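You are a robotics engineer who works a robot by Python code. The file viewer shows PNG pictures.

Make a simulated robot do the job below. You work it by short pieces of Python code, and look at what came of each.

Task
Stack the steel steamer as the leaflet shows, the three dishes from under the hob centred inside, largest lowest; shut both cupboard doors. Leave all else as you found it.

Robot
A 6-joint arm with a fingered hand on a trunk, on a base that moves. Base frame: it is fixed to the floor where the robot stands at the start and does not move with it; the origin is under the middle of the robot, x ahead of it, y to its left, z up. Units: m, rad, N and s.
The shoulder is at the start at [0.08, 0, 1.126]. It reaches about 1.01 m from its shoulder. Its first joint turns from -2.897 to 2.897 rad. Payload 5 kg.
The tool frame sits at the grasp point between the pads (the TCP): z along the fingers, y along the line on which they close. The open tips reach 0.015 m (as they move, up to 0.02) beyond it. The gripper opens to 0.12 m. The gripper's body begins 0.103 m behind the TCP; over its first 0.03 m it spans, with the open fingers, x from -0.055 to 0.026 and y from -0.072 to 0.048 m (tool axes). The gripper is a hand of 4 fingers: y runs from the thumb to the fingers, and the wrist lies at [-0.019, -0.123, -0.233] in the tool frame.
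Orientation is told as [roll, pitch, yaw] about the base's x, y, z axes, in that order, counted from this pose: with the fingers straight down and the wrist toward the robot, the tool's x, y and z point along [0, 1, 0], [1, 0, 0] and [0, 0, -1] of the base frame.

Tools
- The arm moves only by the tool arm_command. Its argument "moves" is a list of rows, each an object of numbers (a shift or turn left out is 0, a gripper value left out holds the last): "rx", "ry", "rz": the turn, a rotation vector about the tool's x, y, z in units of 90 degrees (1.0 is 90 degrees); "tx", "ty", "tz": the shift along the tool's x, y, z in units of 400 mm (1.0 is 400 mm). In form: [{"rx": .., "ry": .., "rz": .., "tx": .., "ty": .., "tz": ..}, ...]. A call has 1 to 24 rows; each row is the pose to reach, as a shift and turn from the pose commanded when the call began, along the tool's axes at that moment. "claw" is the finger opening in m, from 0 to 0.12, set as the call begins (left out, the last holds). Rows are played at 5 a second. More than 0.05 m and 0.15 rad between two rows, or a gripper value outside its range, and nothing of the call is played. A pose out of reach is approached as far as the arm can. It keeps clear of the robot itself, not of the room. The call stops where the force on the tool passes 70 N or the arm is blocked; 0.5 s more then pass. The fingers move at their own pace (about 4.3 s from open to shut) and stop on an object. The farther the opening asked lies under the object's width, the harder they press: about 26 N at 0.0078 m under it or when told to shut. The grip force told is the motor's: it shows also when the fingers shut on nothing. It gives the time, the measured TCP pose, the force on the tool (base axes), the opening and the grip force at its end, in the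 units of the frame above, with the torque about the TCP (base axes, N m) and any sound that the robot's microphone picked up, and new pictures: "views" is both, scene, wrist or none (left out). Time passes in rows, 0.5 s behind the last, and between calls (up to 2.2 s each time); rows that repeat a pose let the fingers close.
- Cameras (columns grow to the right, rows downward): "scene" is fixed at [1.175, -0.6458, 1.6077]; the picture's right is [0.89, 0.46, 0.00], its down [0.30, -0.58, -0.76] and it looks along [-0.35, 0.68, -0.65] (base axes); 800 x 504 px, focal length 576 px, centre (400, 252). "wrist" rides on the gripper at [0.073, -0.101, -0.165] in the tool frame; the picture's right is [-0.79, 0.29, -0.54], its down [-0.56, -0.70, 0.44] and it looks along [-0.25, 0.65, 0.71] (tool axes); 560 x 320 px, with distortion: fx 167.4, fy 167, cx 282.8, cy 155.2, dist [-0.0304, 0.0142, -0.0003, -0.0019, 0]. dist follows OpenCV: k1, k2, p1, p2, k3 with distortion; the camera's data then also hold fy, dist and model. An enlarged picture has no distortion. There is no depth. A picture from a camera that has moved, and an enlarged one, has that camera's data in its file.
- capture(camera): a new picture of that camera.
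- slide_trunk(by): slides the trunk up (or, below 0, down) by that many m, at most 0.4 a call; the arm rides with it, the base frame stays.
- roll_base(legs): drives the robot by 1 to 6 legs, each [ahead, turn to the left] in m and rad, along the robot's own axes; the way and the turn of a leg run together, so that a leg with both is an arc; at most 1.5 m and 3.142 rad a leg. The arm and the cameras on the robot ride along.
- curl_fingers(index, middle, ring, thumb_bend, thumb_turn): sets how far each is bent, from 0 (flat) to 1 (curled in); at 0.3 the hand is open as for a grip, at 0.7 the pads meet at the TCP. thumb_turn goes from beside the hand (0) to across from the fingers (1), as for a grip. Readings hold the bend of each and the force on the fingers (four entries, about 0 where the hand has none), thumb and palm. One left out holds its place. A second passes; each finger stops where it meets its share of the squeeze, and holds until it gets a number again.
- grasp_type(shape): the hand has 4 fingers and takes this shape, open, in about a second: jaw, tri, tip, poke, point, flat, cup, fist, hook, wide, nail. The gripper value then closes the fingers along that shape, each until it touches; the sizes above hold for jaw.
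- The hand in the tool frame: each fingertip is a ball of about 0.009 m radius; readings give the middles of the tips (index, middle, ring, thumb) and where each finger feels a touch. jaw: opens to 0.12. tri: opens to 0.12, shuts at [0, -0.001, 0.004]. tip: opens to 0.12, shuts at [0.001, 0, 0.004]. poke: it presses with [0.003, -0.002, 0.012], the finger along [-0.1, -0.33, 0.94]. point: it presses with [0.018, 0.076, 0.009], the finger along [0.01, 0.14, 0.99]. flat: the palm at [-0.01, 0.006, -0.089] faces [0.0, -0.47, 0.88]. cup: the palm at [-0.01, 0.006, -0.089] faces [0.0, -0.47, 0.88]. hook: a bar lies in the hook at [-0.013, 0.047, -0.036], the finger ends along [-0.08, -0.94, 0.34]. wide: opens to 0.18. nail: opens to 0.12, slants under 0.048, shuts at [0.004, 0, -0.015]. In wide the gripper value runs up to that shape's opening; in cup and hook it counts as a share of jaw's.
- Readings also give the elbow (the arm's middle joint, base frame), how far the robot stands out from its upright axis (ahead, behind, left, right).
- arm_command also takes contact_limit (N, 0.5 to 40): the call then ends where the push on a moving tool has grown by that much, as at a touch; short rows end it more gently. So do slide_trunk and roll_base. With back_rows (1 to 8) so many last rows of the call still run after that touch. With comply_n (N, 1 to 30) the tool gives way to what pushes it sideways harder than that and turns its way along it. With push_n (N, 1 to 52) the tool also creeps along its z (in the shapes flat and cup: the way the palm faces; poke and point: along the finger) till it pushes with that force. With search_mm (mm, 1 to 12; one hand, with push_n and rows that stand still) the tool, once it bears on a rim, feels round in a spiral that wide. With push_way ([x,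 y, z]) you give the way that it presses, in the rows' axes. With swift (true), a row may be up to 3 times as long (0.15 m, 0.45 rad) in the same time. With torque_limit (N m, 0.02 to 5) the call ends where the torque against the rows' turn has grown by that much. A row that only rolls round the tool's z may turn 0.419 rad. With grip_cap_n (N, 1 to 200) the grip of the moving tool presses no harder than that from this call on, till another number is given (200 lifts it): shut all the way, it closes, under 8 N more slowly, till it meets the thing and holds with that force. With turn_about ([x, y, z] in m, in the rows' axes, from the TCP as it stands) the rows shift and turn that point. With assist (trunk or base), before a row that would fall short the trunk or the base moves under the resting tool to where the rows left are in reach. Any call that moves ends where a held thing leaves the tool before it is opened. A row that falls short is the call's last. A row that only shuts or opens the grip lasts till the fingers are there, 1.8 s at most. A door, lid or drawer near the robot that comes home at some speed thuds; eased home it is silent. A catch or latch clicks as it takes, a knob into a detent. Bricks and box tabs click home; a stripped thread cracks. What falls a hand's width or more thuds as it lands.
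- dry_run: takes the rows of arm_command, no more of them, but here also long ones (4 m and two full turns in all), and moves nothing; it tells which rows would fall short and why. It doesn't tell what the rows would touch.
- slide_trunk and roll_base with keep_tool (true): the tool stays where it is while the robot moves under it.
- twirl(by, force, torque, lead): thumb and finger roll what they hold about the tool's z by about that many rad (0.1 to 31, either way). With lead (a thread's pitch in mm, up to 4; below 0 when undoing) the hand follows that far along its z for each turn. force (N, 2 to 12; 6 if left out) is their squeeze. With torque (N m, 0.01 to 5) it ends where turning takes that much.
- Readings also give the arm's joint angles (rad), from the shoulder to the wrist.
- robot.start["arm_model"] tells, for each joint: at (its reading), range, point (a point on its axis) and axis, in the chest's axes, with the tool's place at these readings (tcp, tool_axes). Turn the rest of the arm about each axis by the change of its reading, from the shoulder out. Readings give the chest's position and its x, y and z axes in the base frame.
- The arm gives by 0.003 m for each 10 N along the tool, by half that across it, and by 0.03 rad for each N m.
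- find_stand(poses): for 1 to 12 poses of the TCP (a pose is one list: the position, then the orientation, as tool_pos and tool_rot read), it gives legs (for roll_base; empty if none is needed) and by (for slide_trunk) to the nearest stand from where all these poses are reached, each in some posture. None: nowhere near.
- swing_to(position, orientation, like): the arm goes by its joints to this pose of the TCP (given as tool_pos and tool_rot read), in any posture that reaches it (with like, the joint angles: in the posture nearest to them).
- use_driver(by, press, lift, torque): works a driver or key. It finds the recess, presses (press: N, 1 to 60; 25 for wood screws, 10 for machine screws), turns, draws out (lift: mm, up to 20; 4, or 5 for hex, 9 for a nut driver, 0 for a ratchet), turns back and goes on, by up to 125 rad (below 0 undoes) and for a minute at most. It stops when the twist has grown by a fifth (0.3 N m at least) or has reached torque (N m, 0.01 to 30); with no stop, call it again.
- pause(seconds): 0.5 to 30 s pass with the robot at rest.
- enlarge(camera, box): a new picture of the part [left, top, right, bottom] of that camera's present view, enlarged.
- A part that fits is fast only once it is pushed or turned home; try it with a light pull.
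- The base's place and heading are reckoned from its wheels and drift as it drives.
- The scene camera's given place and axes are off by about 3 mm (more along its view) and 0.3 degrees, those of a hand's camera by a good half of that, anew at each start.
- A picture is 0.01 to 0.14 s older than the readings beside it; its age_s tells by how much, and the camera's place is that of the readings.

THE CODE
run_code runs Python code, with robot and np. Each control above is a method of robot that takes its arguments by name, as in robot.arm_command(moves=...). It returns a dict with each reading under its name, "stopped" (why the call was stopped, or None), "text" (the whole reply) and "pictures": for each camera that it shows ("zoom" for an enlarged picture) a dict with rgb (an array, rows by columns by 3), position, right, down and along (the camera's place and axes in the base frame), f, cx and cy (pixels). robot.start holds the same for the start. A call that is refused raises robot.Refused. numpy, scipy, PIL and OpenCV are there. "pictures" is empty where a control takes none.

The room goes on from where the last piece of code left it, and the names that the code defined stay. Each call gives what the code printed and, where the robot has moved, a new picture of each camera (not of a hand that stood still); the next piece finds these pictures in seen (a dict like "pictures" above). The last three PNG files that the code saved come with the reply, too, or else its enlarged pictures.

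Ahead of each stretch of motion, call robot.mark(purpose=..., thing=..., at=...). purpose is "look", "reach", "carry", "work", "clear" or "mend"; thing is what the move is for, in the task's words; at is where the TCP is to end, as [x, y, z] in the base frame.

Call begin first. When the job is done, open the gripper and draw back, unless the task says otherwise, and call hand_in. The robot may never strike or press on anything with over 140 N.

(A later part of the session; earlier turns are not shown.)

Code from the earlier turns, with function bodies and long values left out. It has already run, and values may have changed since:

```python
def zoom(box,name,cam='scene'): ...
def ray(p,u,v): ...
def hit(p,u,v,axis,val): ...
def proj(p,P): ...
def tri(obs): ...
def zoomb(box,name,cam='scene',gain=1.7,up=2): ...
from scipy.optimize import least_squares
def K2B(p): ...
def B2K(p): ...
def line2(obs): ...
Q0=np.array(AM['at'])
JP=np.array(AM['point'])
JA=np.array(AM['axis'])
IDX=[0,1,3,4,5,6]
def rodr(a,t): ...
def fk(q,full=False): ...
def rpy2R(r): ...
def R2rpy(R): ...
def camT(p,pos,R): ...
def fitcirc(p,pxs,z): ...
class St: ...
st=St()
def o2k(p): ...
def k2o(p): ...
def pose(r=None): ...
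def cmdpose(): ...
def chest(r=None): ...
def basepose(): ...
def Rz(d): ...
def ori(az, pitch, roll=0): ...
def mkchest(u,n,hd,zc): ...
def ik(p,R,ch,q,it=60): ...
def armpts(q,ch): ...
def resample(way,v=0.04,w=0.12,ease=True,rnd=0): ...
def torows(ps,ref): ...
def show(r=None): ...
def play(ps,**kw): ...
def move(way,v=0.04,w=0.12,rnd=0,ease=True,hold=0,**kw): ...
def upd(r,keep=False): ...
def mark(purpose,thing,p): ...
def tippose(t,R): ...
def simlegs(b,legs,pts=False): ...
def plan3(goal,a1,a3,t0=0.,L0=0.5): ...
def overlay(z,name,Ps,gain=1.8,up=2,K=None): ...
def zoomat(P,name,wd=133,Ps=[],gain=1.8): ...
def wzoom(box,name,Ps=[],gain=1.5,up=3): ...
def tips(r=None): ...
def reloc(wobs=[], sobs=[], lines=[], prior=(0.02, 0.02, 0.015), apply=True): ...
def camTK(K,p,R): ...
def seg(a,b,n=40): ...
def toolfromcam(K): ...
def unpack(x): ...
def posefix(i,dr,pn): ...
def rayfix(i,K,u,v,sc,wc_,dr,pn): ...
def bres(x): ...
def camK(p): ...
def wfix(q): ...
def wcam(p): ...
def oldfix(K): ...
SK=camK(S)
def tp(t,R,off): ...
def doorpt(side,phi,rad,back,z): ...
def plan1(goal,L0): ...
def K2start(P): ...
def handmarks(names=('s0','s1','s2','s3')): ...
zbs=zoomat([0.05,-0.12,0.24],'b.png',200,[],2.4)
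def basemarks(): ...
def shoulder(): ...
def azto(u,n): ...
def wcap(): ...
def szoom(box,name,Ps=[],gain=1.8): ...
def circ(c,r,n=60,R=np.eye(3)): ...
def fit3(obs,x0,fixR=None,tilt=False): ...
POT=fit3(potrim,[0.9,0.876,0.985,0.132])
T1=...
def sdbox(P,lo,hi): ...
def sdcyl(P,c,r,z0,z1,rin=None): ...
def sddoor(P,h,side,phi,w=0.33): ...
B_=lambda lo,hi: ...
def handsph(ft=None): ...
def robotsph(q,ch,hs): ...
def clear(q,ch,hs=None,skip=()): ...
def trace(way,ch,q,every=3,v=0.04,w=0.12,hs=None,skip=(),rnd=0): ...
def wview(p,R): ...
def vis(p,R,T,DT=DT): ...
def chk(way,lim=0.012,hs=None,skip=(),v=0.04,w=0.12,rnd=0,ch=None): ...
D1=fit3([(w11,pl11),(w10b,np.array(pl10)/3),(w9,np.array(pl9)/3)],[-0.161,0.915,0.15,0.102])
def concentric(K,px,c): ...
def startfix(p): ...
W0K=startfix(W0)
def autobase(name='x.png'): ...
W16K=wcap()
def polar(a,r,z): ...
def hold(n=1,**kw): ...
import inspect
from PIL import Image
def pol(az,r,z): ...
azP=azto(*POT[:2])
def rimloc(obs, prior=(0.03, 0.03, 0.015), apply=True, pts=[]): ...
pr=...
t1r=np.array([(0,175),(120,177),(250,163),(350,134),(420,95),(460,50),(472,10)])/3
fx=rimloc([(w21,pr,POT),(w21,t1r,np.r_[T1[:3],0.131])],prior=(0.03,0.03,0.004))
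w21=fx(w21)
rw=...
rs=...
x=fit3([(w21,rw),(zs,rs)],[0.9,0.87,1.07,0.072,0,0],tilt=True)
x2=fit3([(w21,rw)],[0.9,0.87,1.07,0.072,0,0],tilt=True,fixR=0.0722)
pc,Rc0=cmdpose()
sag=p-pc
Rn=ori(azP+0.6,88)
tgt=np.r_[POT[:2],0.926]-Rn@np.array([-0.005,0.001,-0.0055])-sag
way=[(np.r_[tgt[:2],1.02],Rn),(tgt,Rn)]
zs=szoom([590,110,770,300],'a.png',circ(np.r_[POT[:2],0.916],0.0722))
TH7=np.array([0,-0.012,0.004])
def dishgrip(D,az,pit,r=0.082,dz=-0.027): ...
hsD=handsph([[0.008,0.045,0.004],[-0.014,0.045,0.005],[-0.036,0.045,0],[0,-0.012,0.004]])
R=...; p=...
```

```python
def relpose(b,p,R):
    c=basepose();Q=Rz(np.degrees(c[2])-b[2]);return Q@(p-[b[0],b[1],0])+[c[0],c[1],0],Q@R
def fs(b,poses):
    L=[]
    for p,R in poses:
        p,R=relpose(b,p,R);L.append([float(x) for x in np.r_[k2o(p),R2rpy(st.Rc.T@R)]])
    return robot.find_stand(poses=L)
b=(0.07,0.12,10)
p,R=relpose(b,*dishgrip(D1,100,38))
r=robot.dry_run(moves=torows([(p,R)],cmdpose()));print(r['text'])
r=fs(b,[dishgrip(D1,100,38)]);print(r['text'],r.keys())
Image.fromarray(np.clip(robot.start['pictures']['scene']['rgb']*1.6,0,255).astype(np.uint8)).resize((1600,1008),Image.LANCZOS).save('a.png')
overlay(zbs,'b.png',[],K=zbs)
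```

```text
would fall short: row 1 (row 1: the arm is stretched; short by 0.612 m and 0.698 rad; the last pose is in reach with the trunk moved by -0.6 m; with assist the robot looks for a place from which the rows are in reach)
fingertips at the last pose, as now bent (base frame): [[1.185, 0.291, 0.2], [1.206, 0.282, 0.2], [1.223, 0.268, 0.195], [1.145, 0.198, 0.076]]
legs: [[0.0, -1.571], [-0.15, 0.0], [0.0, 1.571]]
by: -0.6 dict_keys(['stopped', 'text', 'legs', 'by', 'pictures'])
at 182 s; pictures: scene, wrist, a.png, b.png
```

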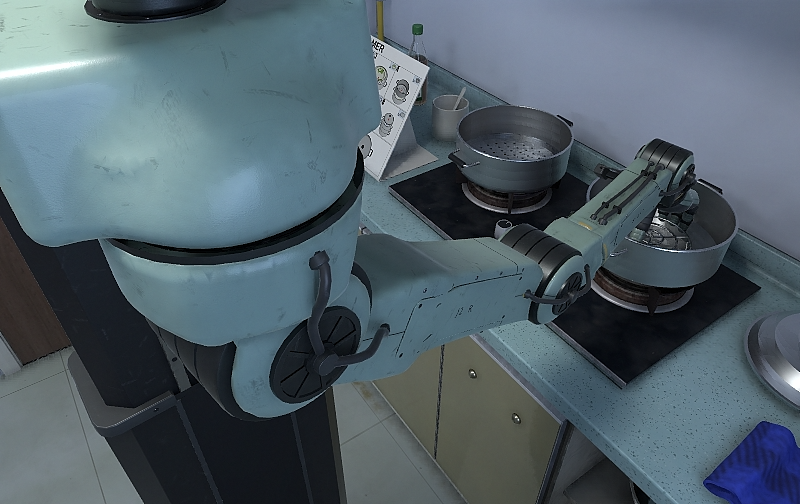

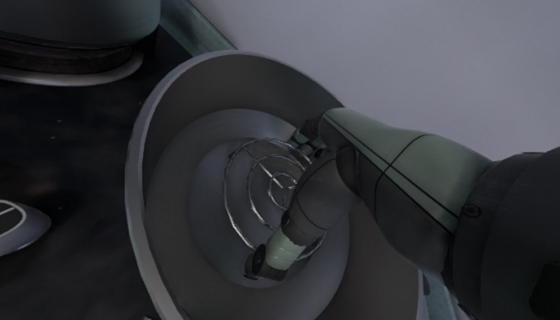

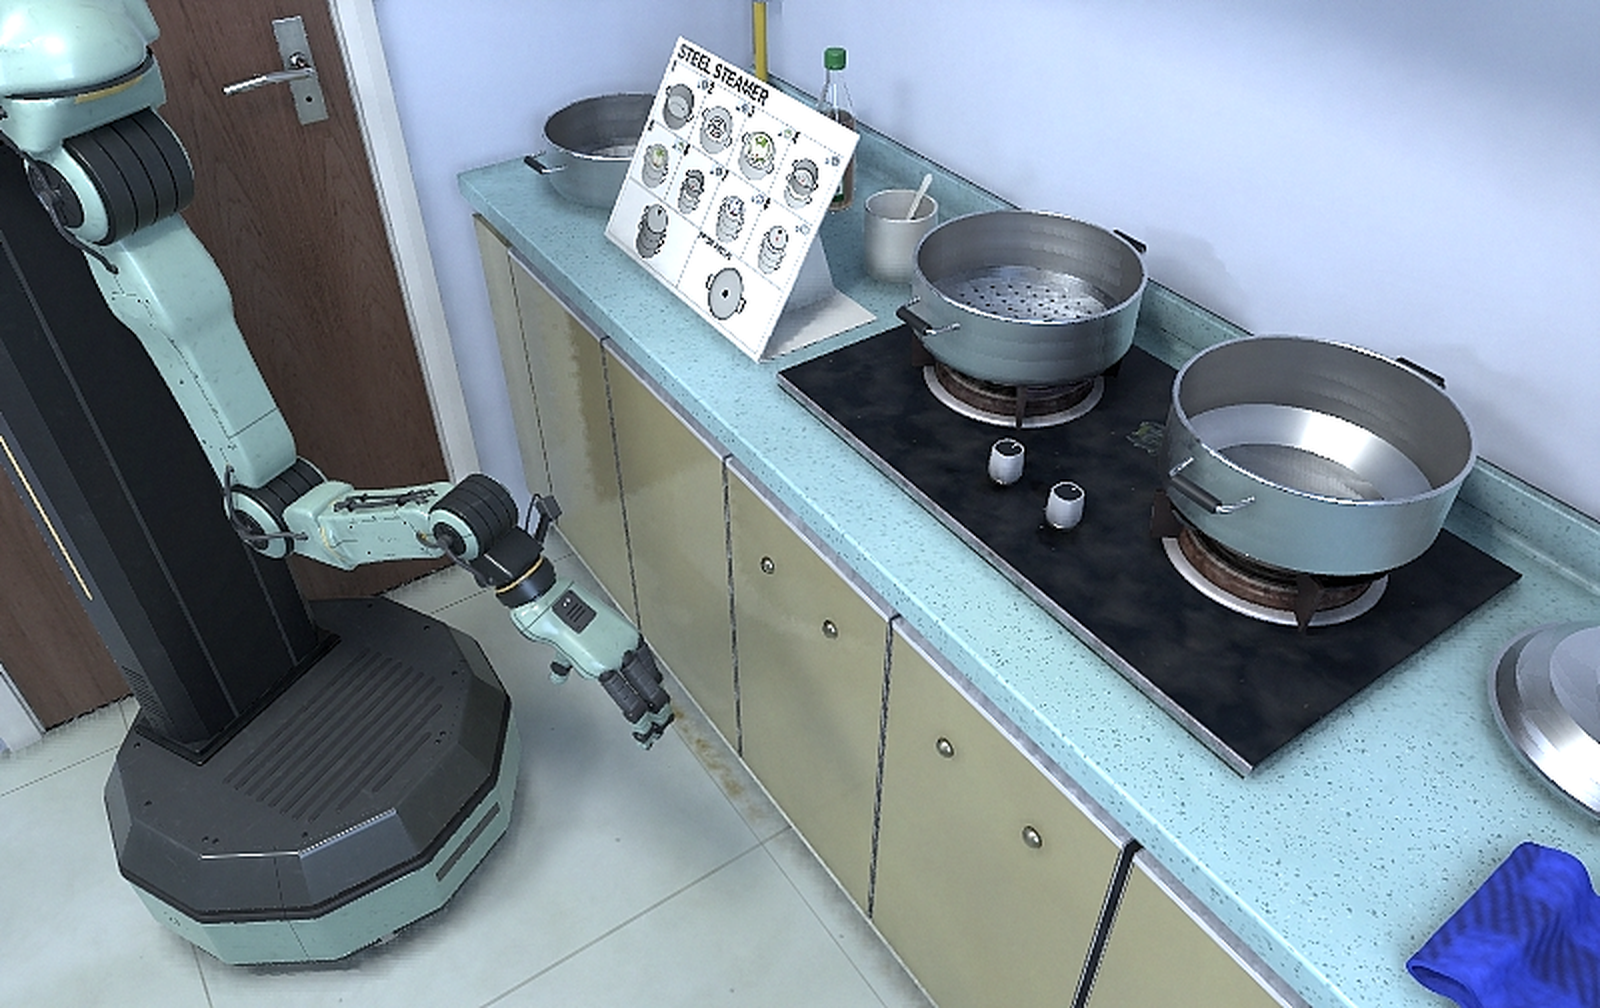

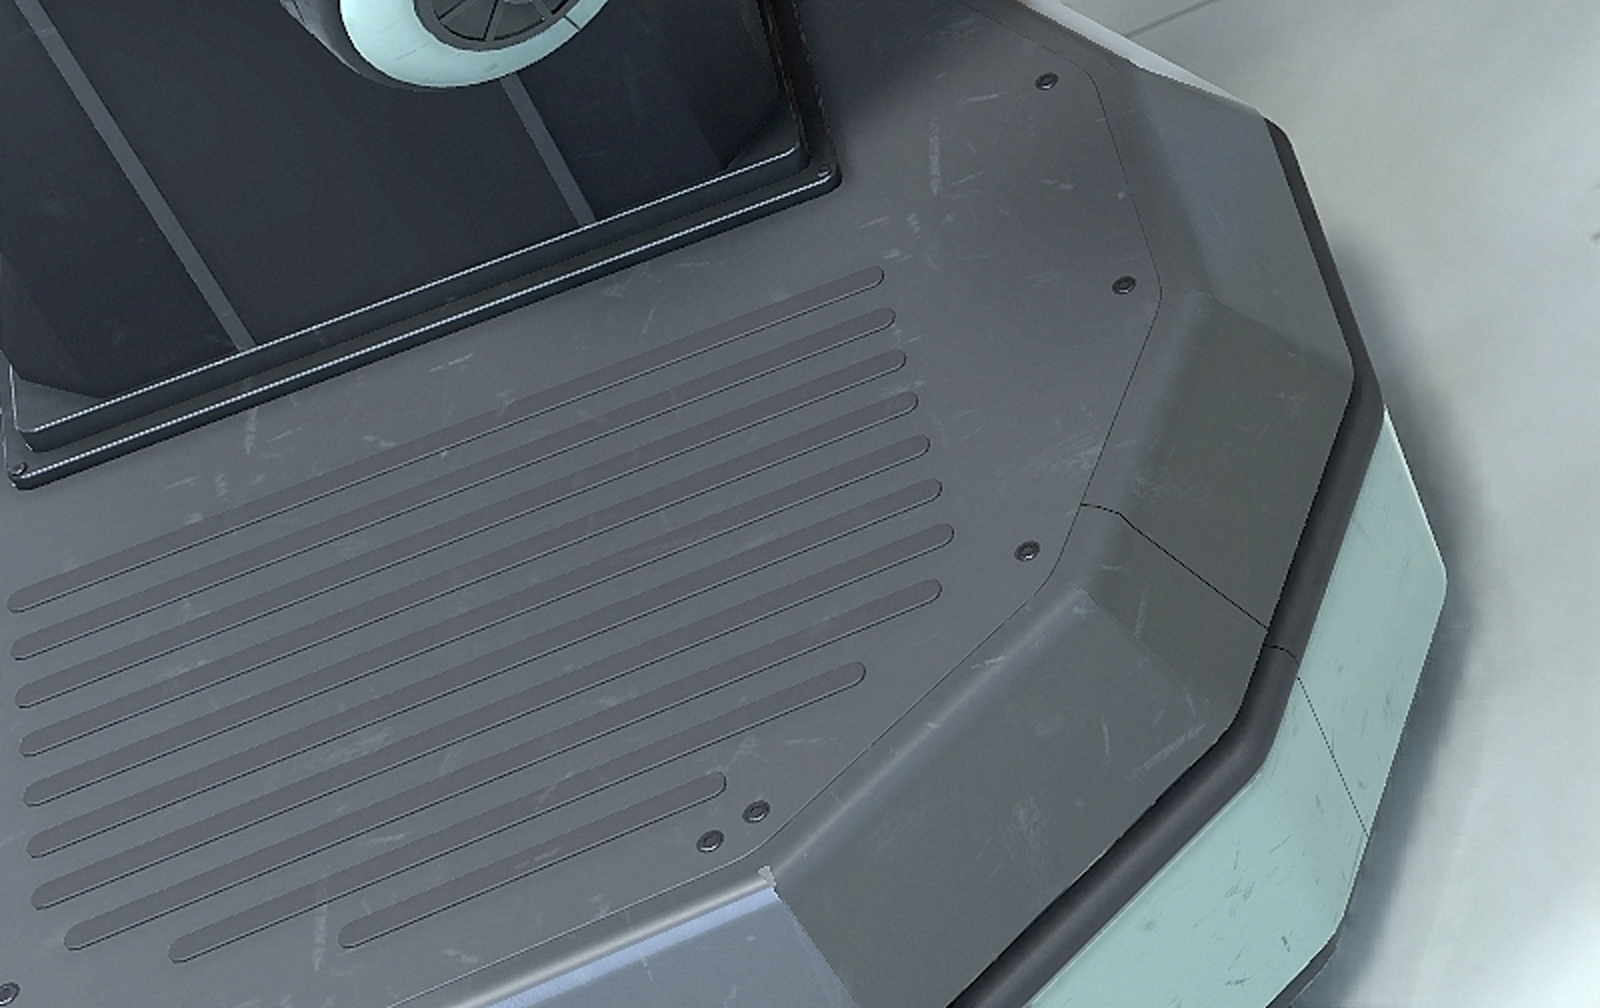

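```python
import re,time
def dry(b,pr):
    p,R=relpose(b,*pr);t=robot.dry_run(moves=torows([(p,R)],cmdpose()))['text']
    m=re.search(r'in reach with the trunk moved by (-?[\d.]+) m',t)
    return m.group(1) if m else ('ok' if 'fall short' not in t else 'x')
t0=time.time()
for hd in (10,):
  for pit in (34,38,42,46):
    out=[]
    for n_ in (0.0,0.03,0.06,0.09,0.12,0.15):
        b=(0.05,n_,hd);pr=dishgrip(D1,102,pit);q,e=ik(*pr,mkchest(*b,0.735),[-1.7,0.5,0,0.6,0,0.5,0])
        out.append('%s(%.2f)'%(dry(b,pr),q[3]))
    print(hd,pit,out,round(time.time()-t0))
```

```text
10 34 ['x(0.03)', 'x(0.03)', 'x(0.03)', 'x(0.03)', 'x(0.23)', 'x(0.61)'] 5
10 38 ['x(0.03)', 'x(0.03)', 'x(0.03)', 'x(0.07)', 'x(0.52)', 'x(0.75)'] 9
10 42 ['x(0.03)', 'x(0.03)', 'x(0.03)', '-0.6(0.21)', 'x(0.66)', '-0.55(0.84)'] 14
10 46 ['x(0.03)', 'x(0.03)', 'x(0.06)', '-0.6(0.49)', 'x(0.75)', '-0.55(0.91)'] 18
at 182 s; pictures: scene, wrist
```

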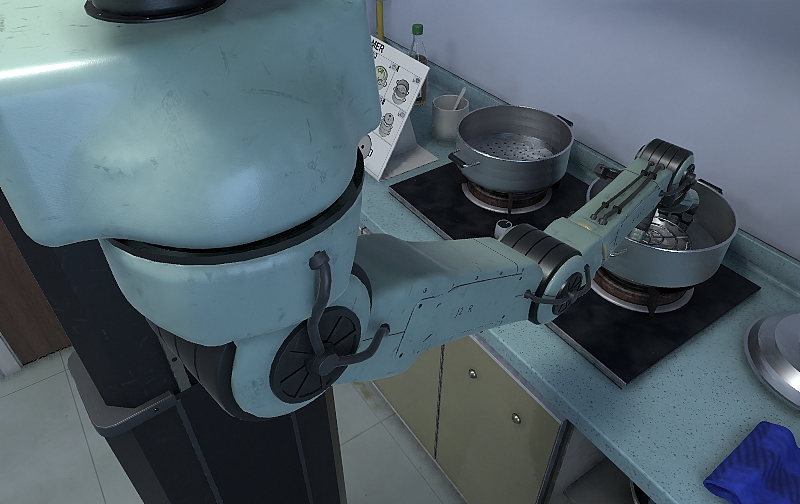

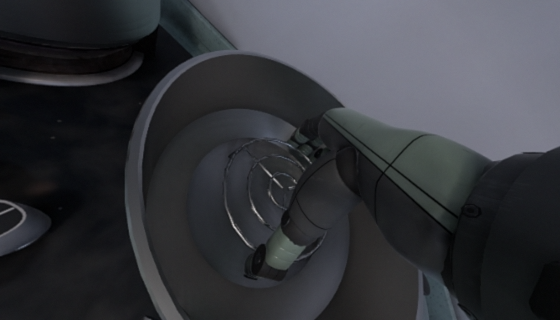

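```python
sh=shoulder();p,R=pose();hd=np.degrees(basepose()[2])
way=[(p+[0,0,0.125],R),(pol(92,0.68,1.05),ori(92,80)),(pol(70,0.55,1.04),ori(70,68)),(pol(45,0.50,1.02),ori(45,62)),(pol(22,0.49,1.0),ori(22,60)),(pol(hd+2,0.49,0.99),ori(hd,60))]
hsW=handsph([[0.008,0.092,-0.008],[-0.014,0.092,-0.008],[-0.036,0.092,-0.01],[0,-0.092,-0.01]])
q=trace([cmdpose()]+way,chest(),st.r['joint angles'],3,v=0.048,w=0.14,hs=hsW,rnd=1.0,skip=('pot',))
mark('clear','trivet',way[-1][0])
r=hold(1,claw=0.162,grip_cap_n=200)
print(st.r['fingertips'])
```

```text
0 [0.896 0.87  0.908] q [-1.69  0.96  0.73  0.02 -1.02 -0.03] e 0.0 wr [0.94 0.75 1.14] (0.092, 'hob', 25)
3 [0.906 0.861 1.019] q [-1.68  0.99  1.    0.02 -1.31 -0.04] e 0.0 wr [0.95 0.74 1.25] (0.157, 'wallB', 20)
6 [0.999 0.777 1.045] q [-1.57  0.71  1.62  0.01 -1.56 -0.02] e 0.0 wr [1.03 0.63 1.26] (0.22, 'hob', 25)
9 [1.108 0.687 1.047] q [-1.41  0.48  2.03  0.01 -1.62 -0.02] e 0.0 wr [1.11 0.51 1.24] (0.218, 'hob', 25)
12 [1.22  0.601 1.041] q [-1.19  0.28  2.28  0.03 -1.56 -0.02] e 0.0 wr [1.18 0.41 1.22] (0.158, 'column', 20)
15 [1.324 0.506 1.031] q [-0.94  0.11  2.43  0.03 -1.46 -0.03] e 0.0 wr [1.23 0.32 1.19] (0.146, 'column', 10)
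18 [1.42  0.404 1.019] q [-0.64 -0.01  2.47  0.06 -1.32 -0.04] e 0.0 wr [1.28 0.24 1.17] (0.237, 'column', 10)
21 [1.494 0.285 1.005] q [-0.35 -0.09  2.47  0.07 -1.23 -0.05] e 0.0 wr [1.31 0.16 1.15] (0.244, 'doorC', 25)
24 [1.54  0.153 0.994] q [-0.08 -0.12  2.45  0.03 -1.17 -0.03] e 0.0 wr [1.32 0.1  1.13] (0.171, 'can', 20)
26 [1.552 0.103 0.99 ] q [ 0.01 -0.11  2.44  0.01 -1.15 -0.01] e 0.0 wr [1.33 0.07 1.13] (0.131, 'can', 20)
  min clearance (0.092, 'hob', 25, 0)
t 183.1 stop None TCP [0.8963 0.8701 0.9073] z [-0.0051  0.0296 -0.9995] y [-0.2024  0.9788  0.03  ]
 F [-0.3 -0.4  0.5] T [-0.01  0.    0.  ] gap 0.1627 grip 0.1 ff [0.0, 0.0, 0.0, 0.1, 0.0, 0.1] bend [0.2, 0.2, 0.19, 0.0, 1.0]
 q [-1.691, 0.962, 0.0, 0.724, 0.021, -1.009, -0.033] chest z 1.3352 base [0.9875 0.0544 0.0537]
  | mean force: [-0.05, 0.05, 0.48]
  | joints allow a turn about the tool's z of: [0.698, -0.349]
[[0.0083, 0.09, -0.0107], [-0.015, 0.0895, -0.0097], [-0.0354, 0.0897, -0.0137], [-0.0003, -0.0919, -0.0111]]
at 183 s; pictures: scene, wrist
```

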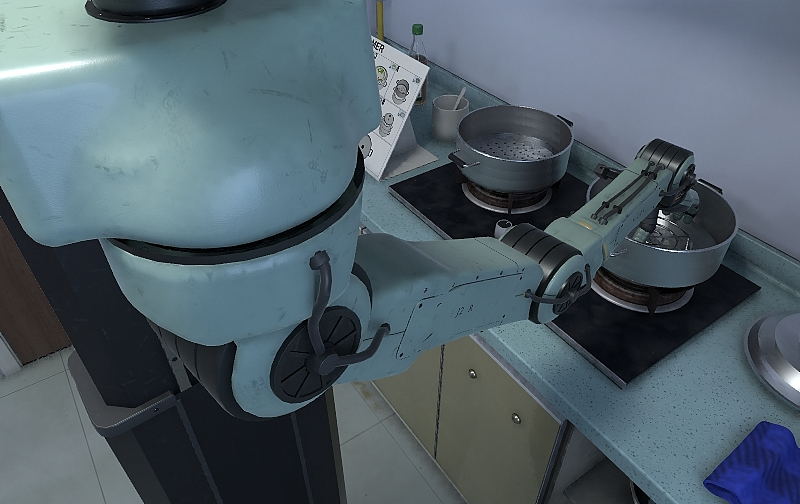

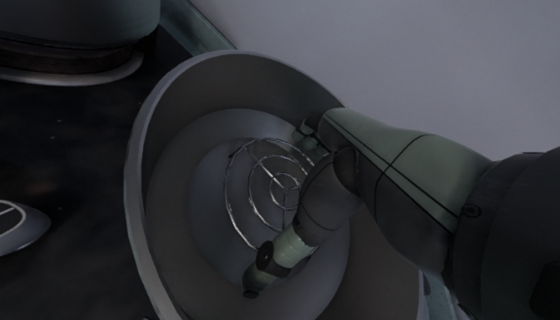

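```python
p,R=cmdpose()
way=[(p+[0,0,0.135],R),(pol(92,0.68,1.045),ori(92,80)),(pol(70,0.54,1.02),ori(70,68)),(pol(45,0.49,0.99),ori(45,62)),(pol(22,0.49,0.96),ori(22,60)),(pol(hd+5,0.50,0.94),ori(hd+5,60))]
ps=resample([cmdpose()]+way,0.049,0.145,rnd=1.0);print(len(ps),max(np.linalg.norm(a[0]-b[0]) for a,b in zip(ps,ps[1:])))
chk(way,skip=('pot',))
r=play(ps[:3]);r=play(ps[3:],claw=0.07)
zs=szoom([570,150,770,310],'a.png',circ(np.r_[POT[:2],0.913],0.0722))
```

```text
25 0.04858185954189167
t 184.1 stop None TCP [0.9052 0.8615 1.0246] z [-0.005   0.0337 -0.9994] y [-0.2043  0.9783  0.034 ]
 F [ 0.5  0.4 -0.9] T [ 0.    0.   -0.01] gap 0.1627 grip 0.1 ff [0.1, 0.0, 0.0, 0.0, 0.0, 0.0] bend [0.2, 0.2, 0.18, 0.0, 1.0]
 q [-1.681, 0.993, 0.0, 1.009, 0.024, -1.321, -0.037] chest z 1.3351 base [0.9875 0.0544 0.0537]
  | joints allow a turn about the tool's z of: [1.047, -0.698]
t 188.9 stop None TCP [1.563  0.1314 0.9392] z [ 0.49    0.077  -0.8683] y [0.8596 0.1226 0.496 ]
 F [-0.2 -0.7  0.1] T [-0.   -0.01  0.01] gap 0.0688 grip 0.1 ff [0.0, 0.1, 0.0, 0.0, 0.0, 0.0] bend [0.47, 0.47, 0.47, 0.47, 1.0]
 q [-0.014, -0.155, 0.0, 2.297, 0.086, -0.979, -0.072] chest z 1.3352 base [0.9875 0.0544 0.0537]
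  | joints allow a turn about the tool's z of: [1.745, -1.745]
at 189 s; pictures: scene, wrist, a.png
```

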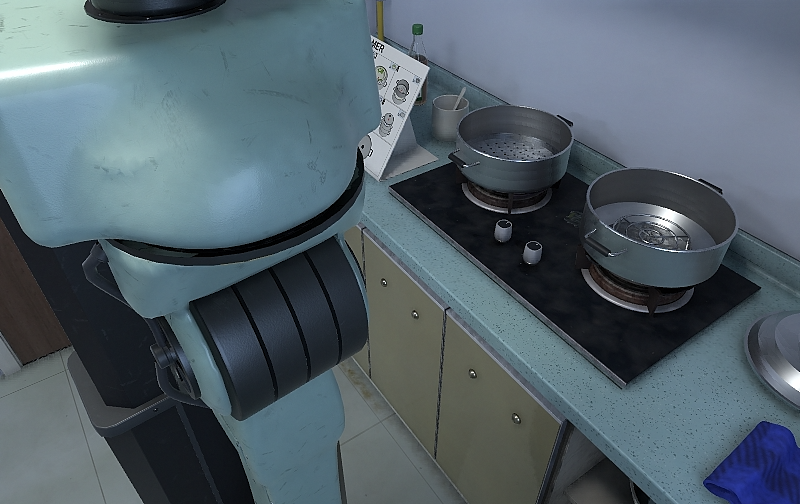

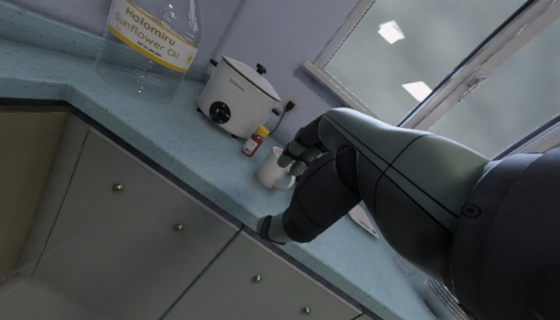

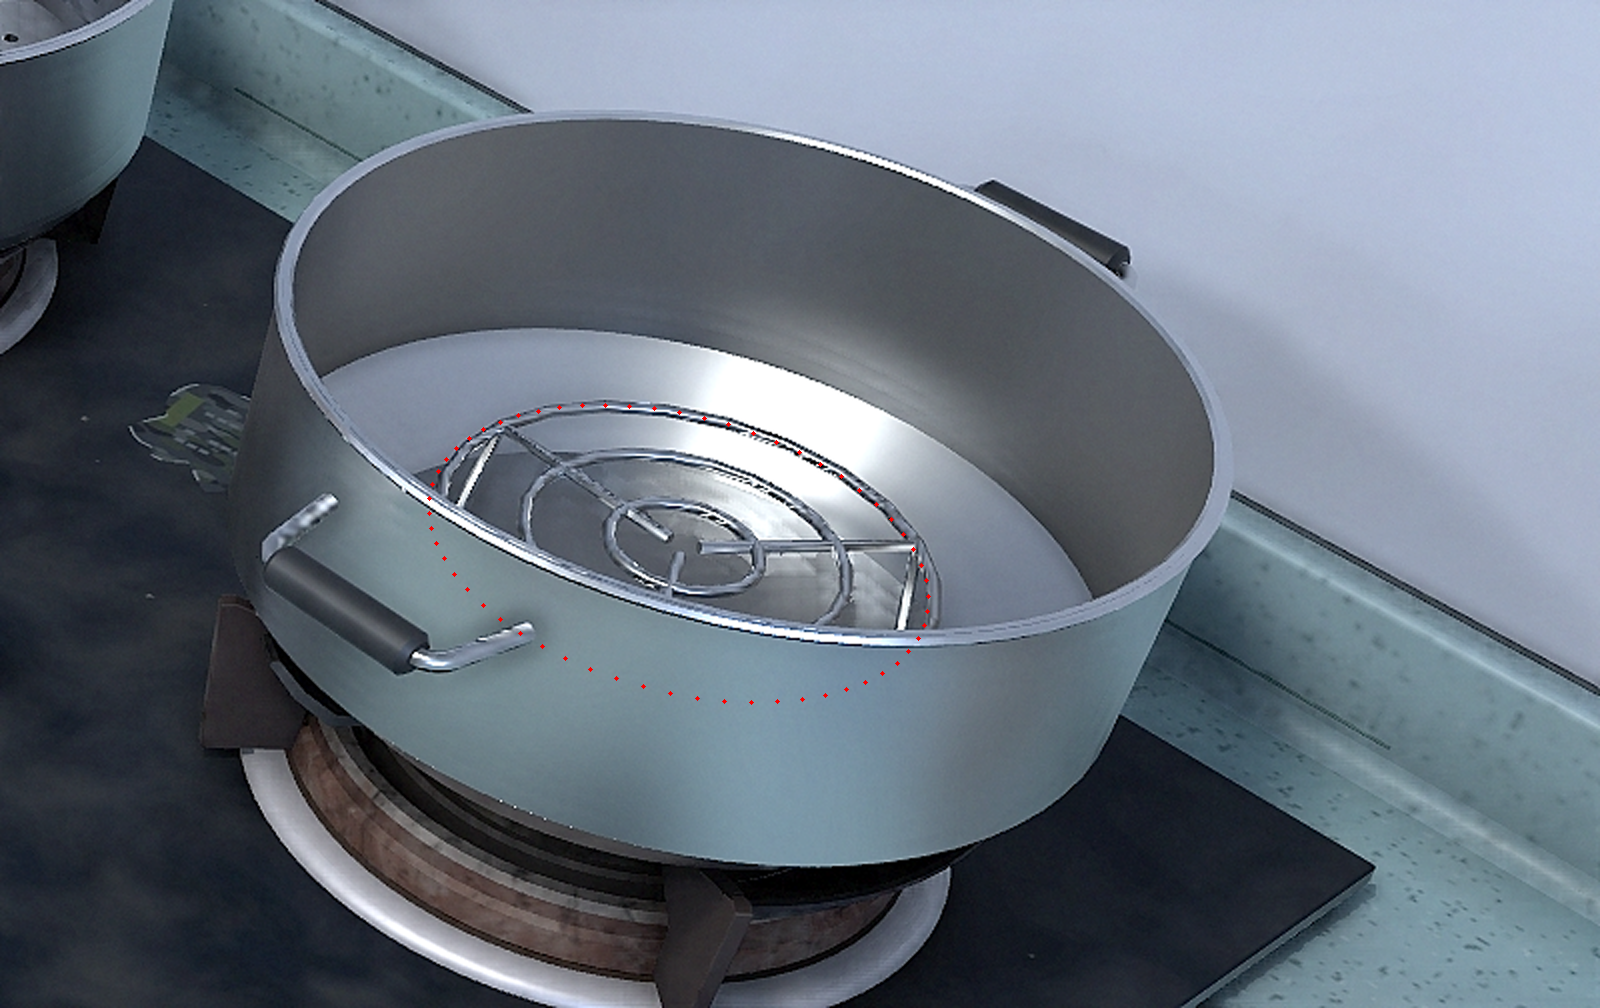

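```python
for pit in (34,37,40):
    out=[]
    for n_ in (-0.03,-0.01,0.01,0.03,0.05,0.07):
        b=(0.0,n_,98.7);pr=dishgrip(D1,98.7,pit);q,e=ik(*pr,mkchest(*b,0.735),[0,0.5,0,0.6,0,0.5,0])
        out.append('%s(%.2f,%.2f)'%(dry(b,pr),q[1],q[3]))
    print(pit,out)
b0=basepose();g=np.array([0.06,-0.36,np.radians(98.7)])
s=least_squares(lambda v:simlegs(b0,[[v[0],0],[v[1],v[2]]])-g,[-0.5,-0.6,1.6]);legs=[[float(s.x[0]),0.],[float(s.x[1]),float(s.x[2])]];print(legs)
P=simlegs(b0,legs,True);print(np.round(P[::8],2));T=P[:,:2]+0.65*np.c_[np.cos(P[:,2]+0.08),np.sin(P[:,2]+0.08)];print(np.round(T[::8],2))
```

```text
34 ['x(0.74,0.03)', 'x(0.72,0.03)', 'x(0.67,0.11)', '-0.6(0.47,0.50)', '-0.6(0.37,0.68)', 'x(0.29,0.80)']
37 ['x(0.76,0.03)', 'x(0.74,0.03)', 'x(0.55,0.40)', '-0.6(0.42,0.63)', '-0.6(0.34,0.77)', 'x(0.27,0.88)']
40 ['x(0.77,0.03)', 'x(0.66,0.24)', '-0.6(0.49,0.56)', '-0.6(0.40,0.72)', '-0.6(0.32,0.84)', '-0.55(0.26,0.95)']
[[-0.6184221308783697, 0.0], [-0.5532659559682626, 1.6689726489444954]]
[[ 0.97  0.05  0.05]
 [ 0.85  0.05  0.05]
 [ 0.73  0.04  0.05]
 [ 0.6   0.03  0.05]
 [ 0.48  0.03  0.05]
 [ 0.36  0.02  0.1 ]
 [ 0.25 -0.01  0.43]
 [ 0.16 -0.07  0.76]
 [ 0.09 -0.16  1.1 ]
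 [ 0.06 -0.26  1.43]]
[[1.62 0.14]
 [1.49 0.13]
 [1.37 0.13]
 [1.25 0.12]
 [1.12 0.11]
 [1.   0.13]
 [0.82 0.31]
 [0.59 0.42]
 [0.34 0.44]
 [0.1  0.39]]
at 189 s; pictures: scene, wrist
```

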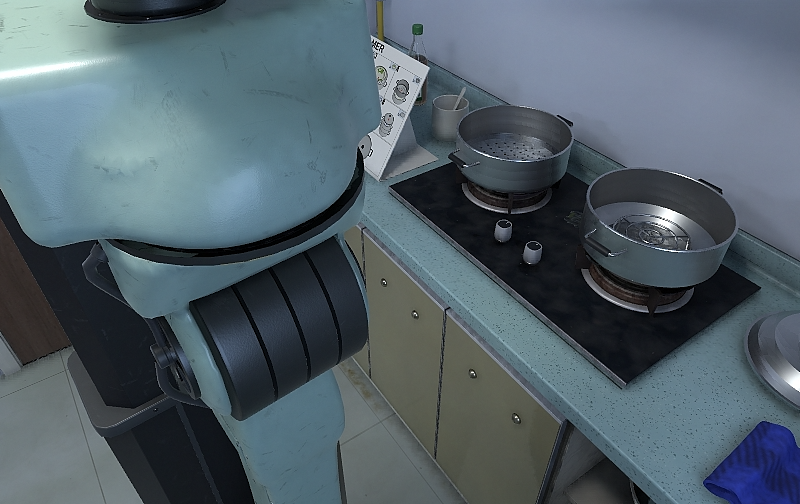

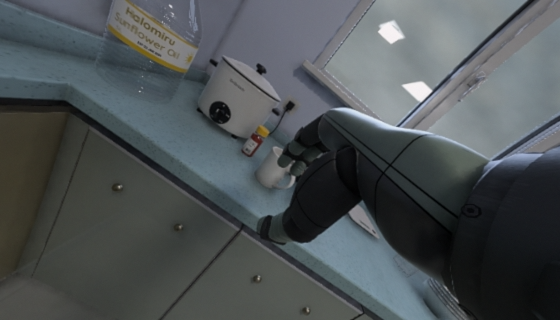

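```python
for z_ in (0.17,0.19,0.21):
    o=[]
    for u,v in [(470,632),(510,700),(513,722),(503,785),(440,860),(325,920),(205,925),(120,878),(105,800)]:
        P=K2B(hit(SK,u/2,v/2,2,z_));o.append((round(np.degrees(np.arctan2(P[1],P[0]))),round(float(np.hypot(*P[:2])),3)))
    print(z_,o)
zs=szoom([100,60,400,330],'a.png',[[-0.28,0.228,0.72],[-0.28,0.228,0.11],[0.02,0.551,0.72],[0.02,0.551,0.11]])
```

```text
0.17 [(81, 0.311), (47, 0.298), (38, 0.299), (15, 0.308), (-12, 0.304), (-43, 0.301), (-74, 0.295), (-106, 0.298), (-136, 0.297)]
0.19 [(78, 0.301), (43, 0.299), (35, 0.303), (13, 0.317), (-13, 0.318), (-42, 0.315), (-71, 0.304), (-102, 0.299), (-132, 0.288)]
0.21 [(74, 0.292), (40, 0.301), (32, 0.308), (11, 0.327), (-14, 0.332), (-41, 0.328), (-69, 0.314), (-99, 0.3), (-128, 0.281)]
at 189 s; pictures: a.png
```

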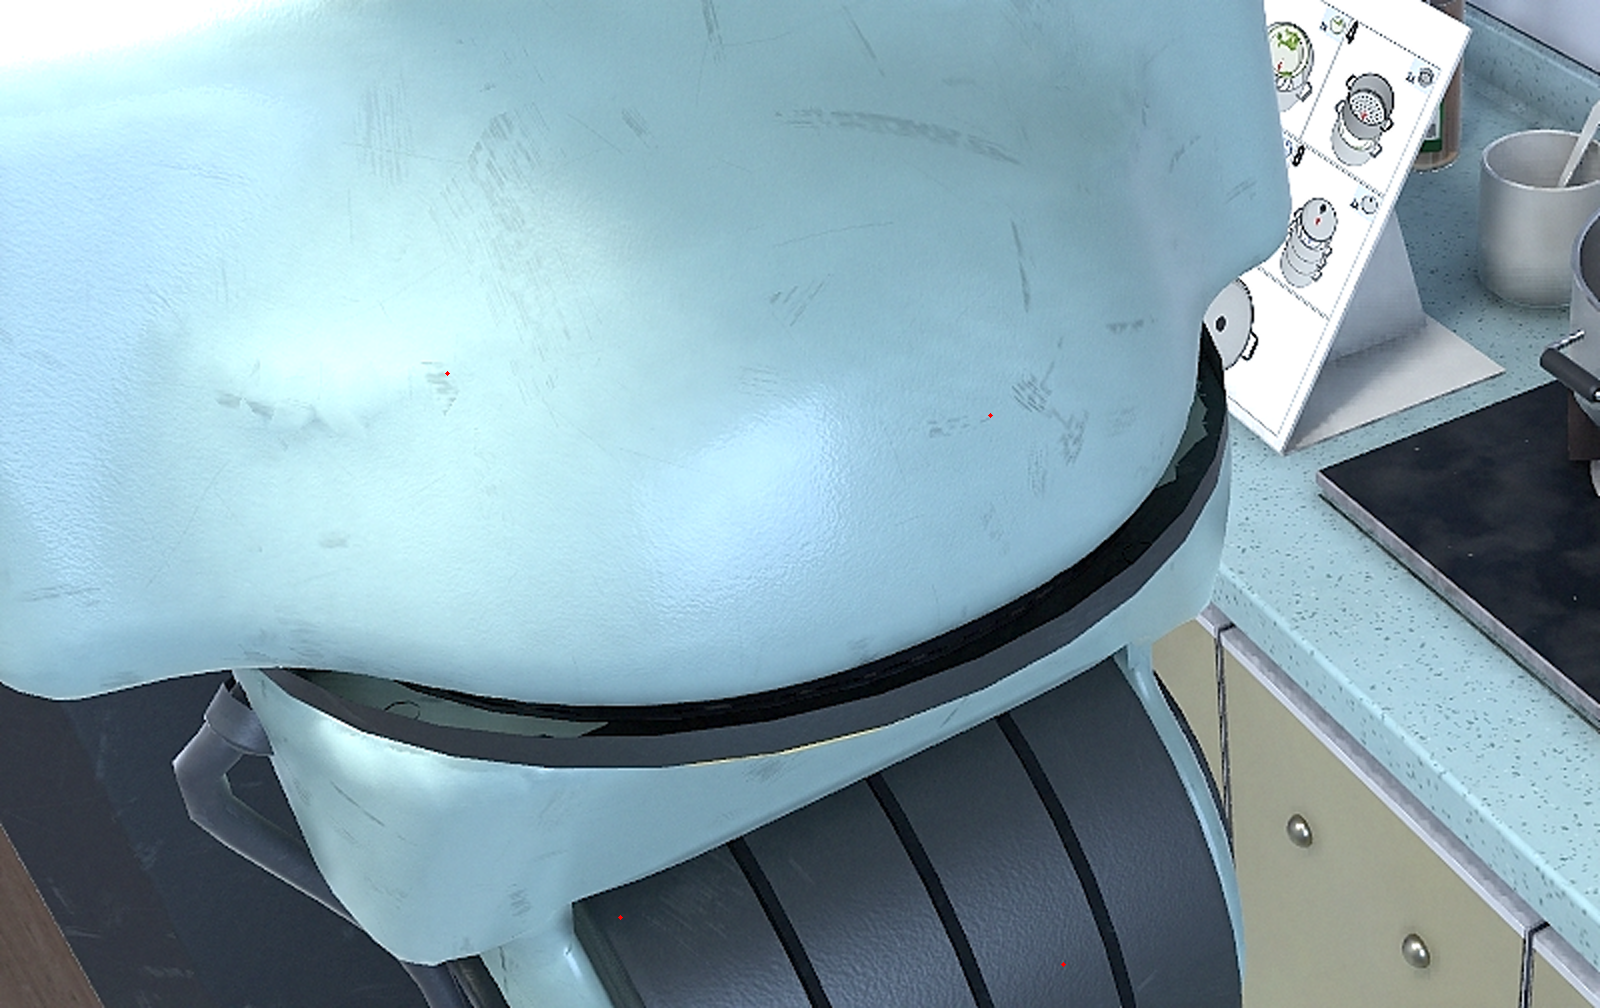

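```python
C=circ(np.array([0.08,-0.365,0.0]),0.36,40)
for nm in ['W0K','W1K','W2K','W3K','W4K','W5K','W6K','W7K','W8K','W9K','W10K','W11K','W12K','W13K','W14K','W16K','W17K','W18K','wbK','waK','w16a','SK']:
    K=globals()[nm];ok=(C-K['position'])@K['along']>0.3*np.linalg.norm(C-K['position'],axis=1);U=proj(K,C);h_,w_=K['rgb'].shape[:2]
    ins=ok&(U[:,0]>0)&(U[:,0]<w_)&(U[:,1]>0)&(U[:,1]<h_);print(nm,int(ins.sum()),end='; ')
overlay(SK,'a.png',C,1.6,2,SK);overlay(W0K,'b.png',C,2,3,W0K);overlay(W16K,'c.png',C,2,3,W16K)
```

```text
W0K 0; W1K 0; W2K 0; W3K 0; W4K 0; W5K 0; W6K 0; W7K 0; W8K 0; W9K 0; W10K 0; W11K 0; W12K 0; W13K 0; W14K 0; W16K 0; W17K 0; W18K 0; wbK 0; waK 0; w16a 0; SK 16;
at 189 s; pictures: a.png, b.png, c.png
```

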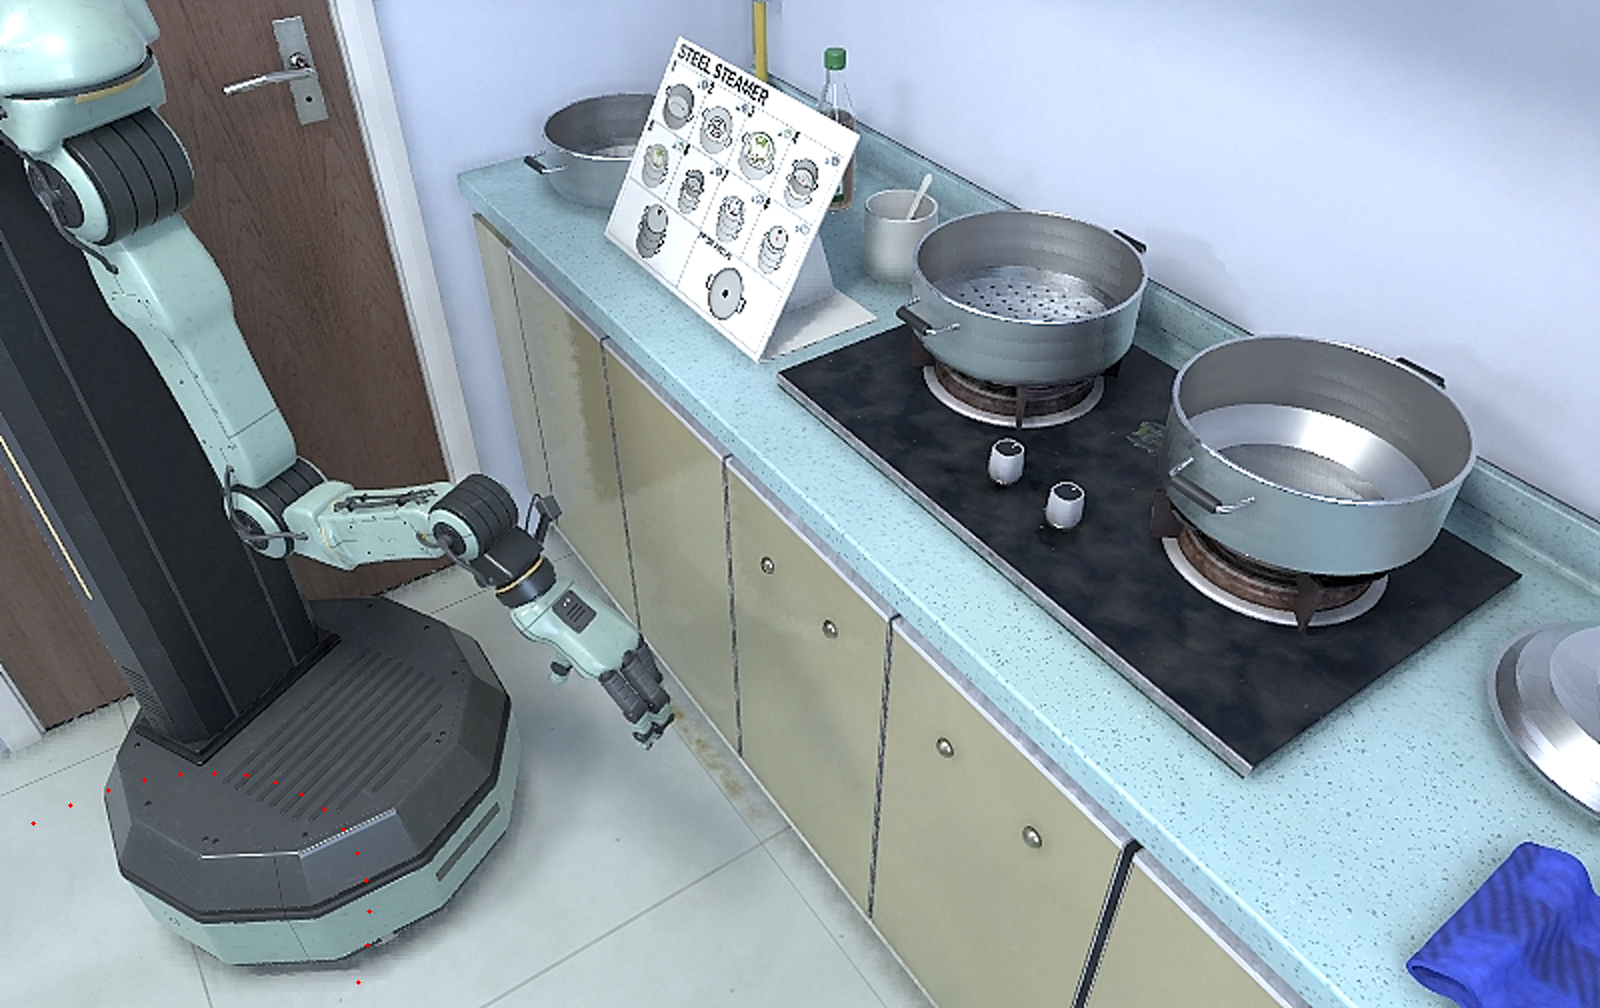

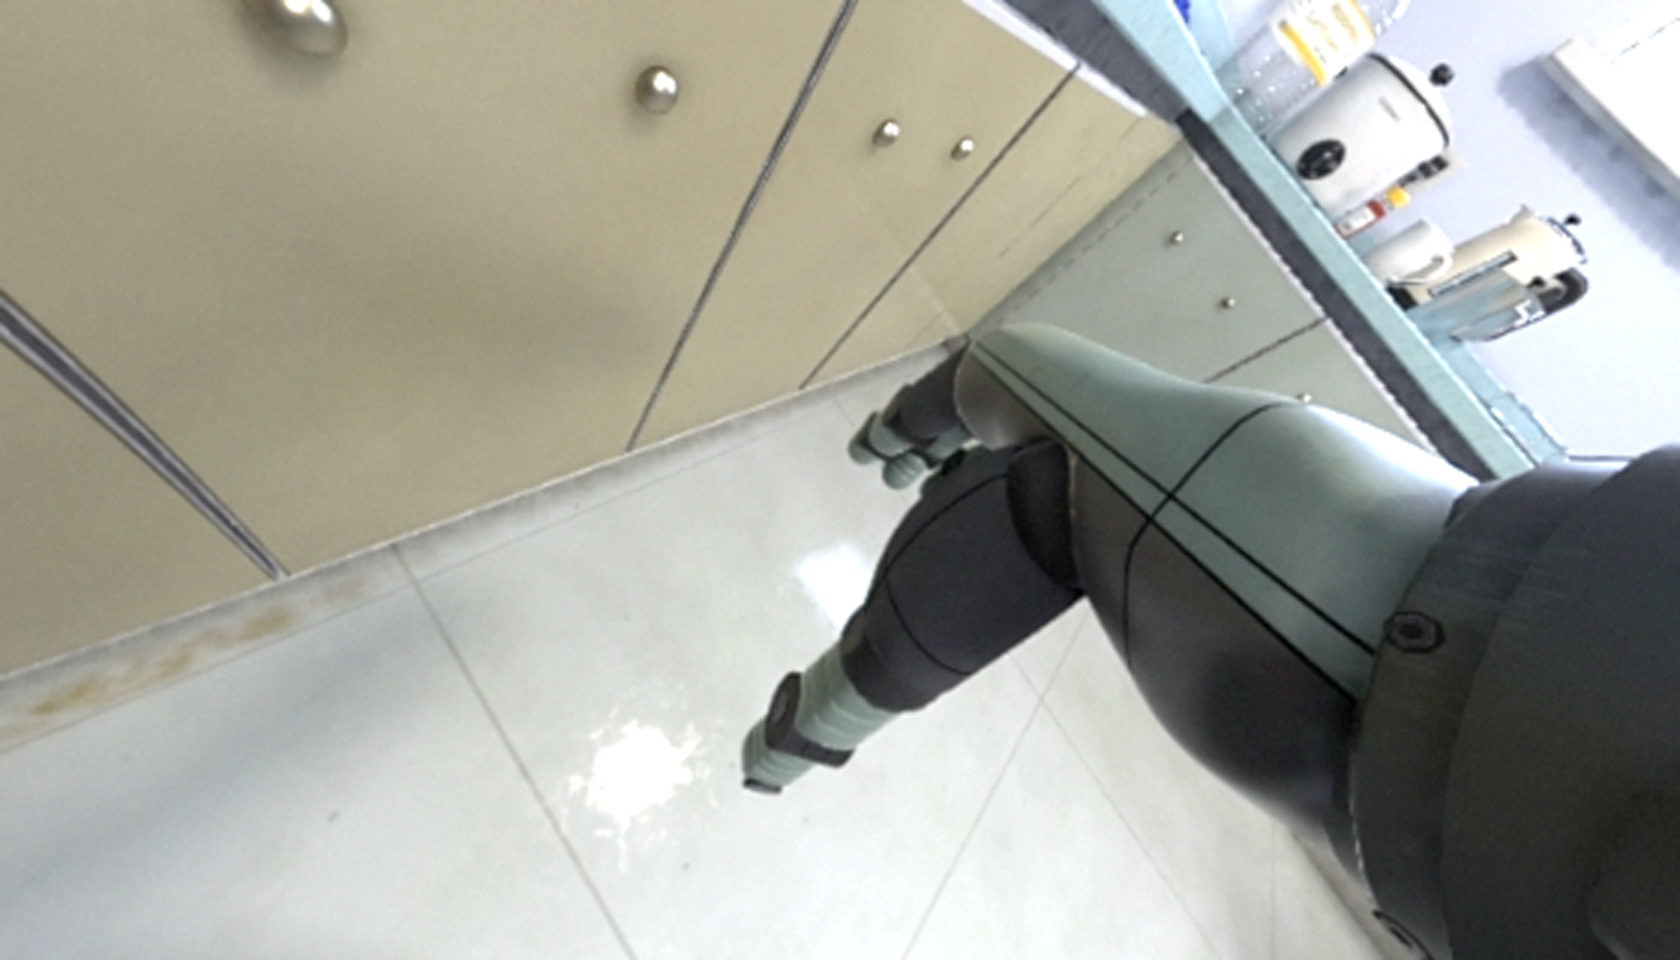

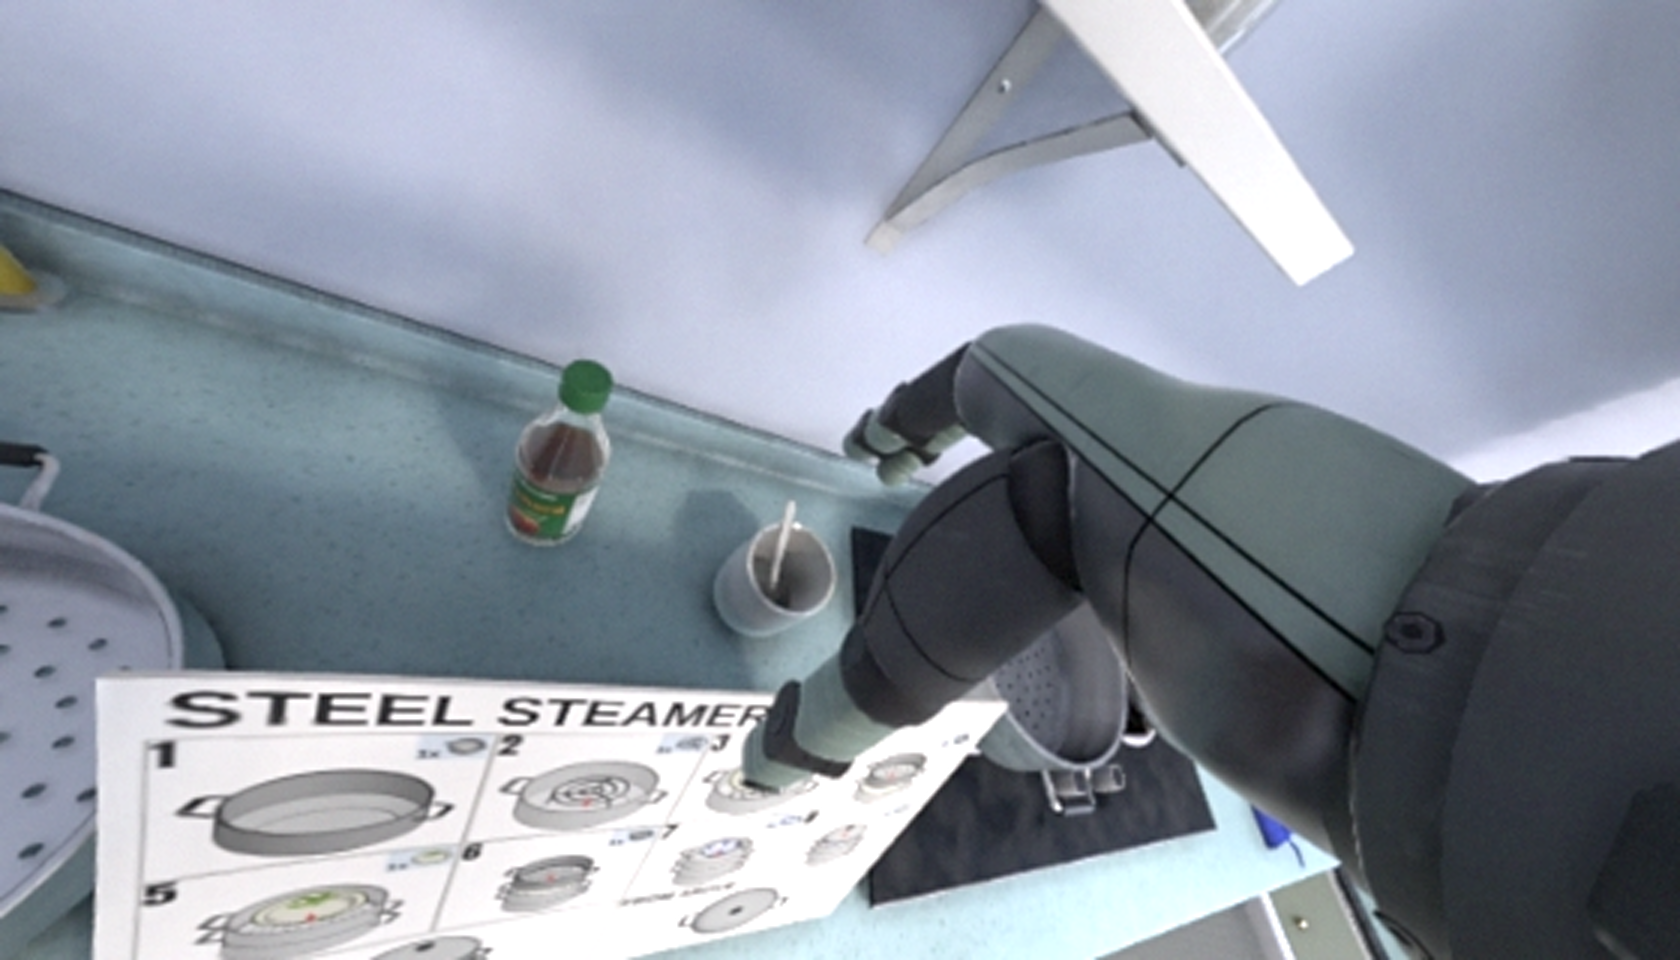

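```python
b0=basepose();g=np.array([0.052,-0.20,np.radians(99.6)])
s=least_squares(lambda v:simlegs(b0,[[v[0],0],[v[1],v[2]]])-g,[-0.5,-0.6,1.6]);legs=[[float(s.x[0]),0.],[float(s.x[1]),float(s.x[2])]];print(legs)
P=simlegs(b0,legs,True);T=P[:,:2]+0.65*np.c_[np.cos(P[:,2]+0.08),np.sin(P[:,2]+0.08)];print(T[:,1].max(),np.hypot(P[:,0]+0.28,P[:,1]-0.228).min())
assert T[:,1].max()<0.56
mark('reach','largest dish',dishgrip(D1,99,37)[0])
r=upd(robot.roll_base(legs=legs))
so=autobase('a.png');print(len(so))
```

```text
[[-0.7659187113772461, 0.0], [-0.3083131310939903, 1.6846806122124454]]
0.5196987151521607 0.4655454559613379
t 198.1 stop None TCP [-0.0995  0.352   0.9388] z [-0.1418  0.4771 -0.8673] y [-0.2421  0.8329  0.4977]
 F [ 0.  -0.2 -0.7] T [-0.02 -0.01 -0.01] gap 0.0688 grip 0.1 ff [0.0, 0.0, 0.1, 0.0, 0.1, 0.0] bend [0.47, 0.47, 0.47, 0.47, 1.0]
 q [-0.017, -0.157, 0.0, 2.299, 0.079, -0.977, -0.068] chest z 1.3368 base [ 0.0584 -0.2047  1.7667]
  | cut short: leg 2
base marks [-0.0036  0.0035 -0.0105] [0.07 0.26 0.26 0.26 0.25 0.26 0.25 0.25 0.25 0.19]
10
at 198 s; pictures: scene, wrist, a.png
```

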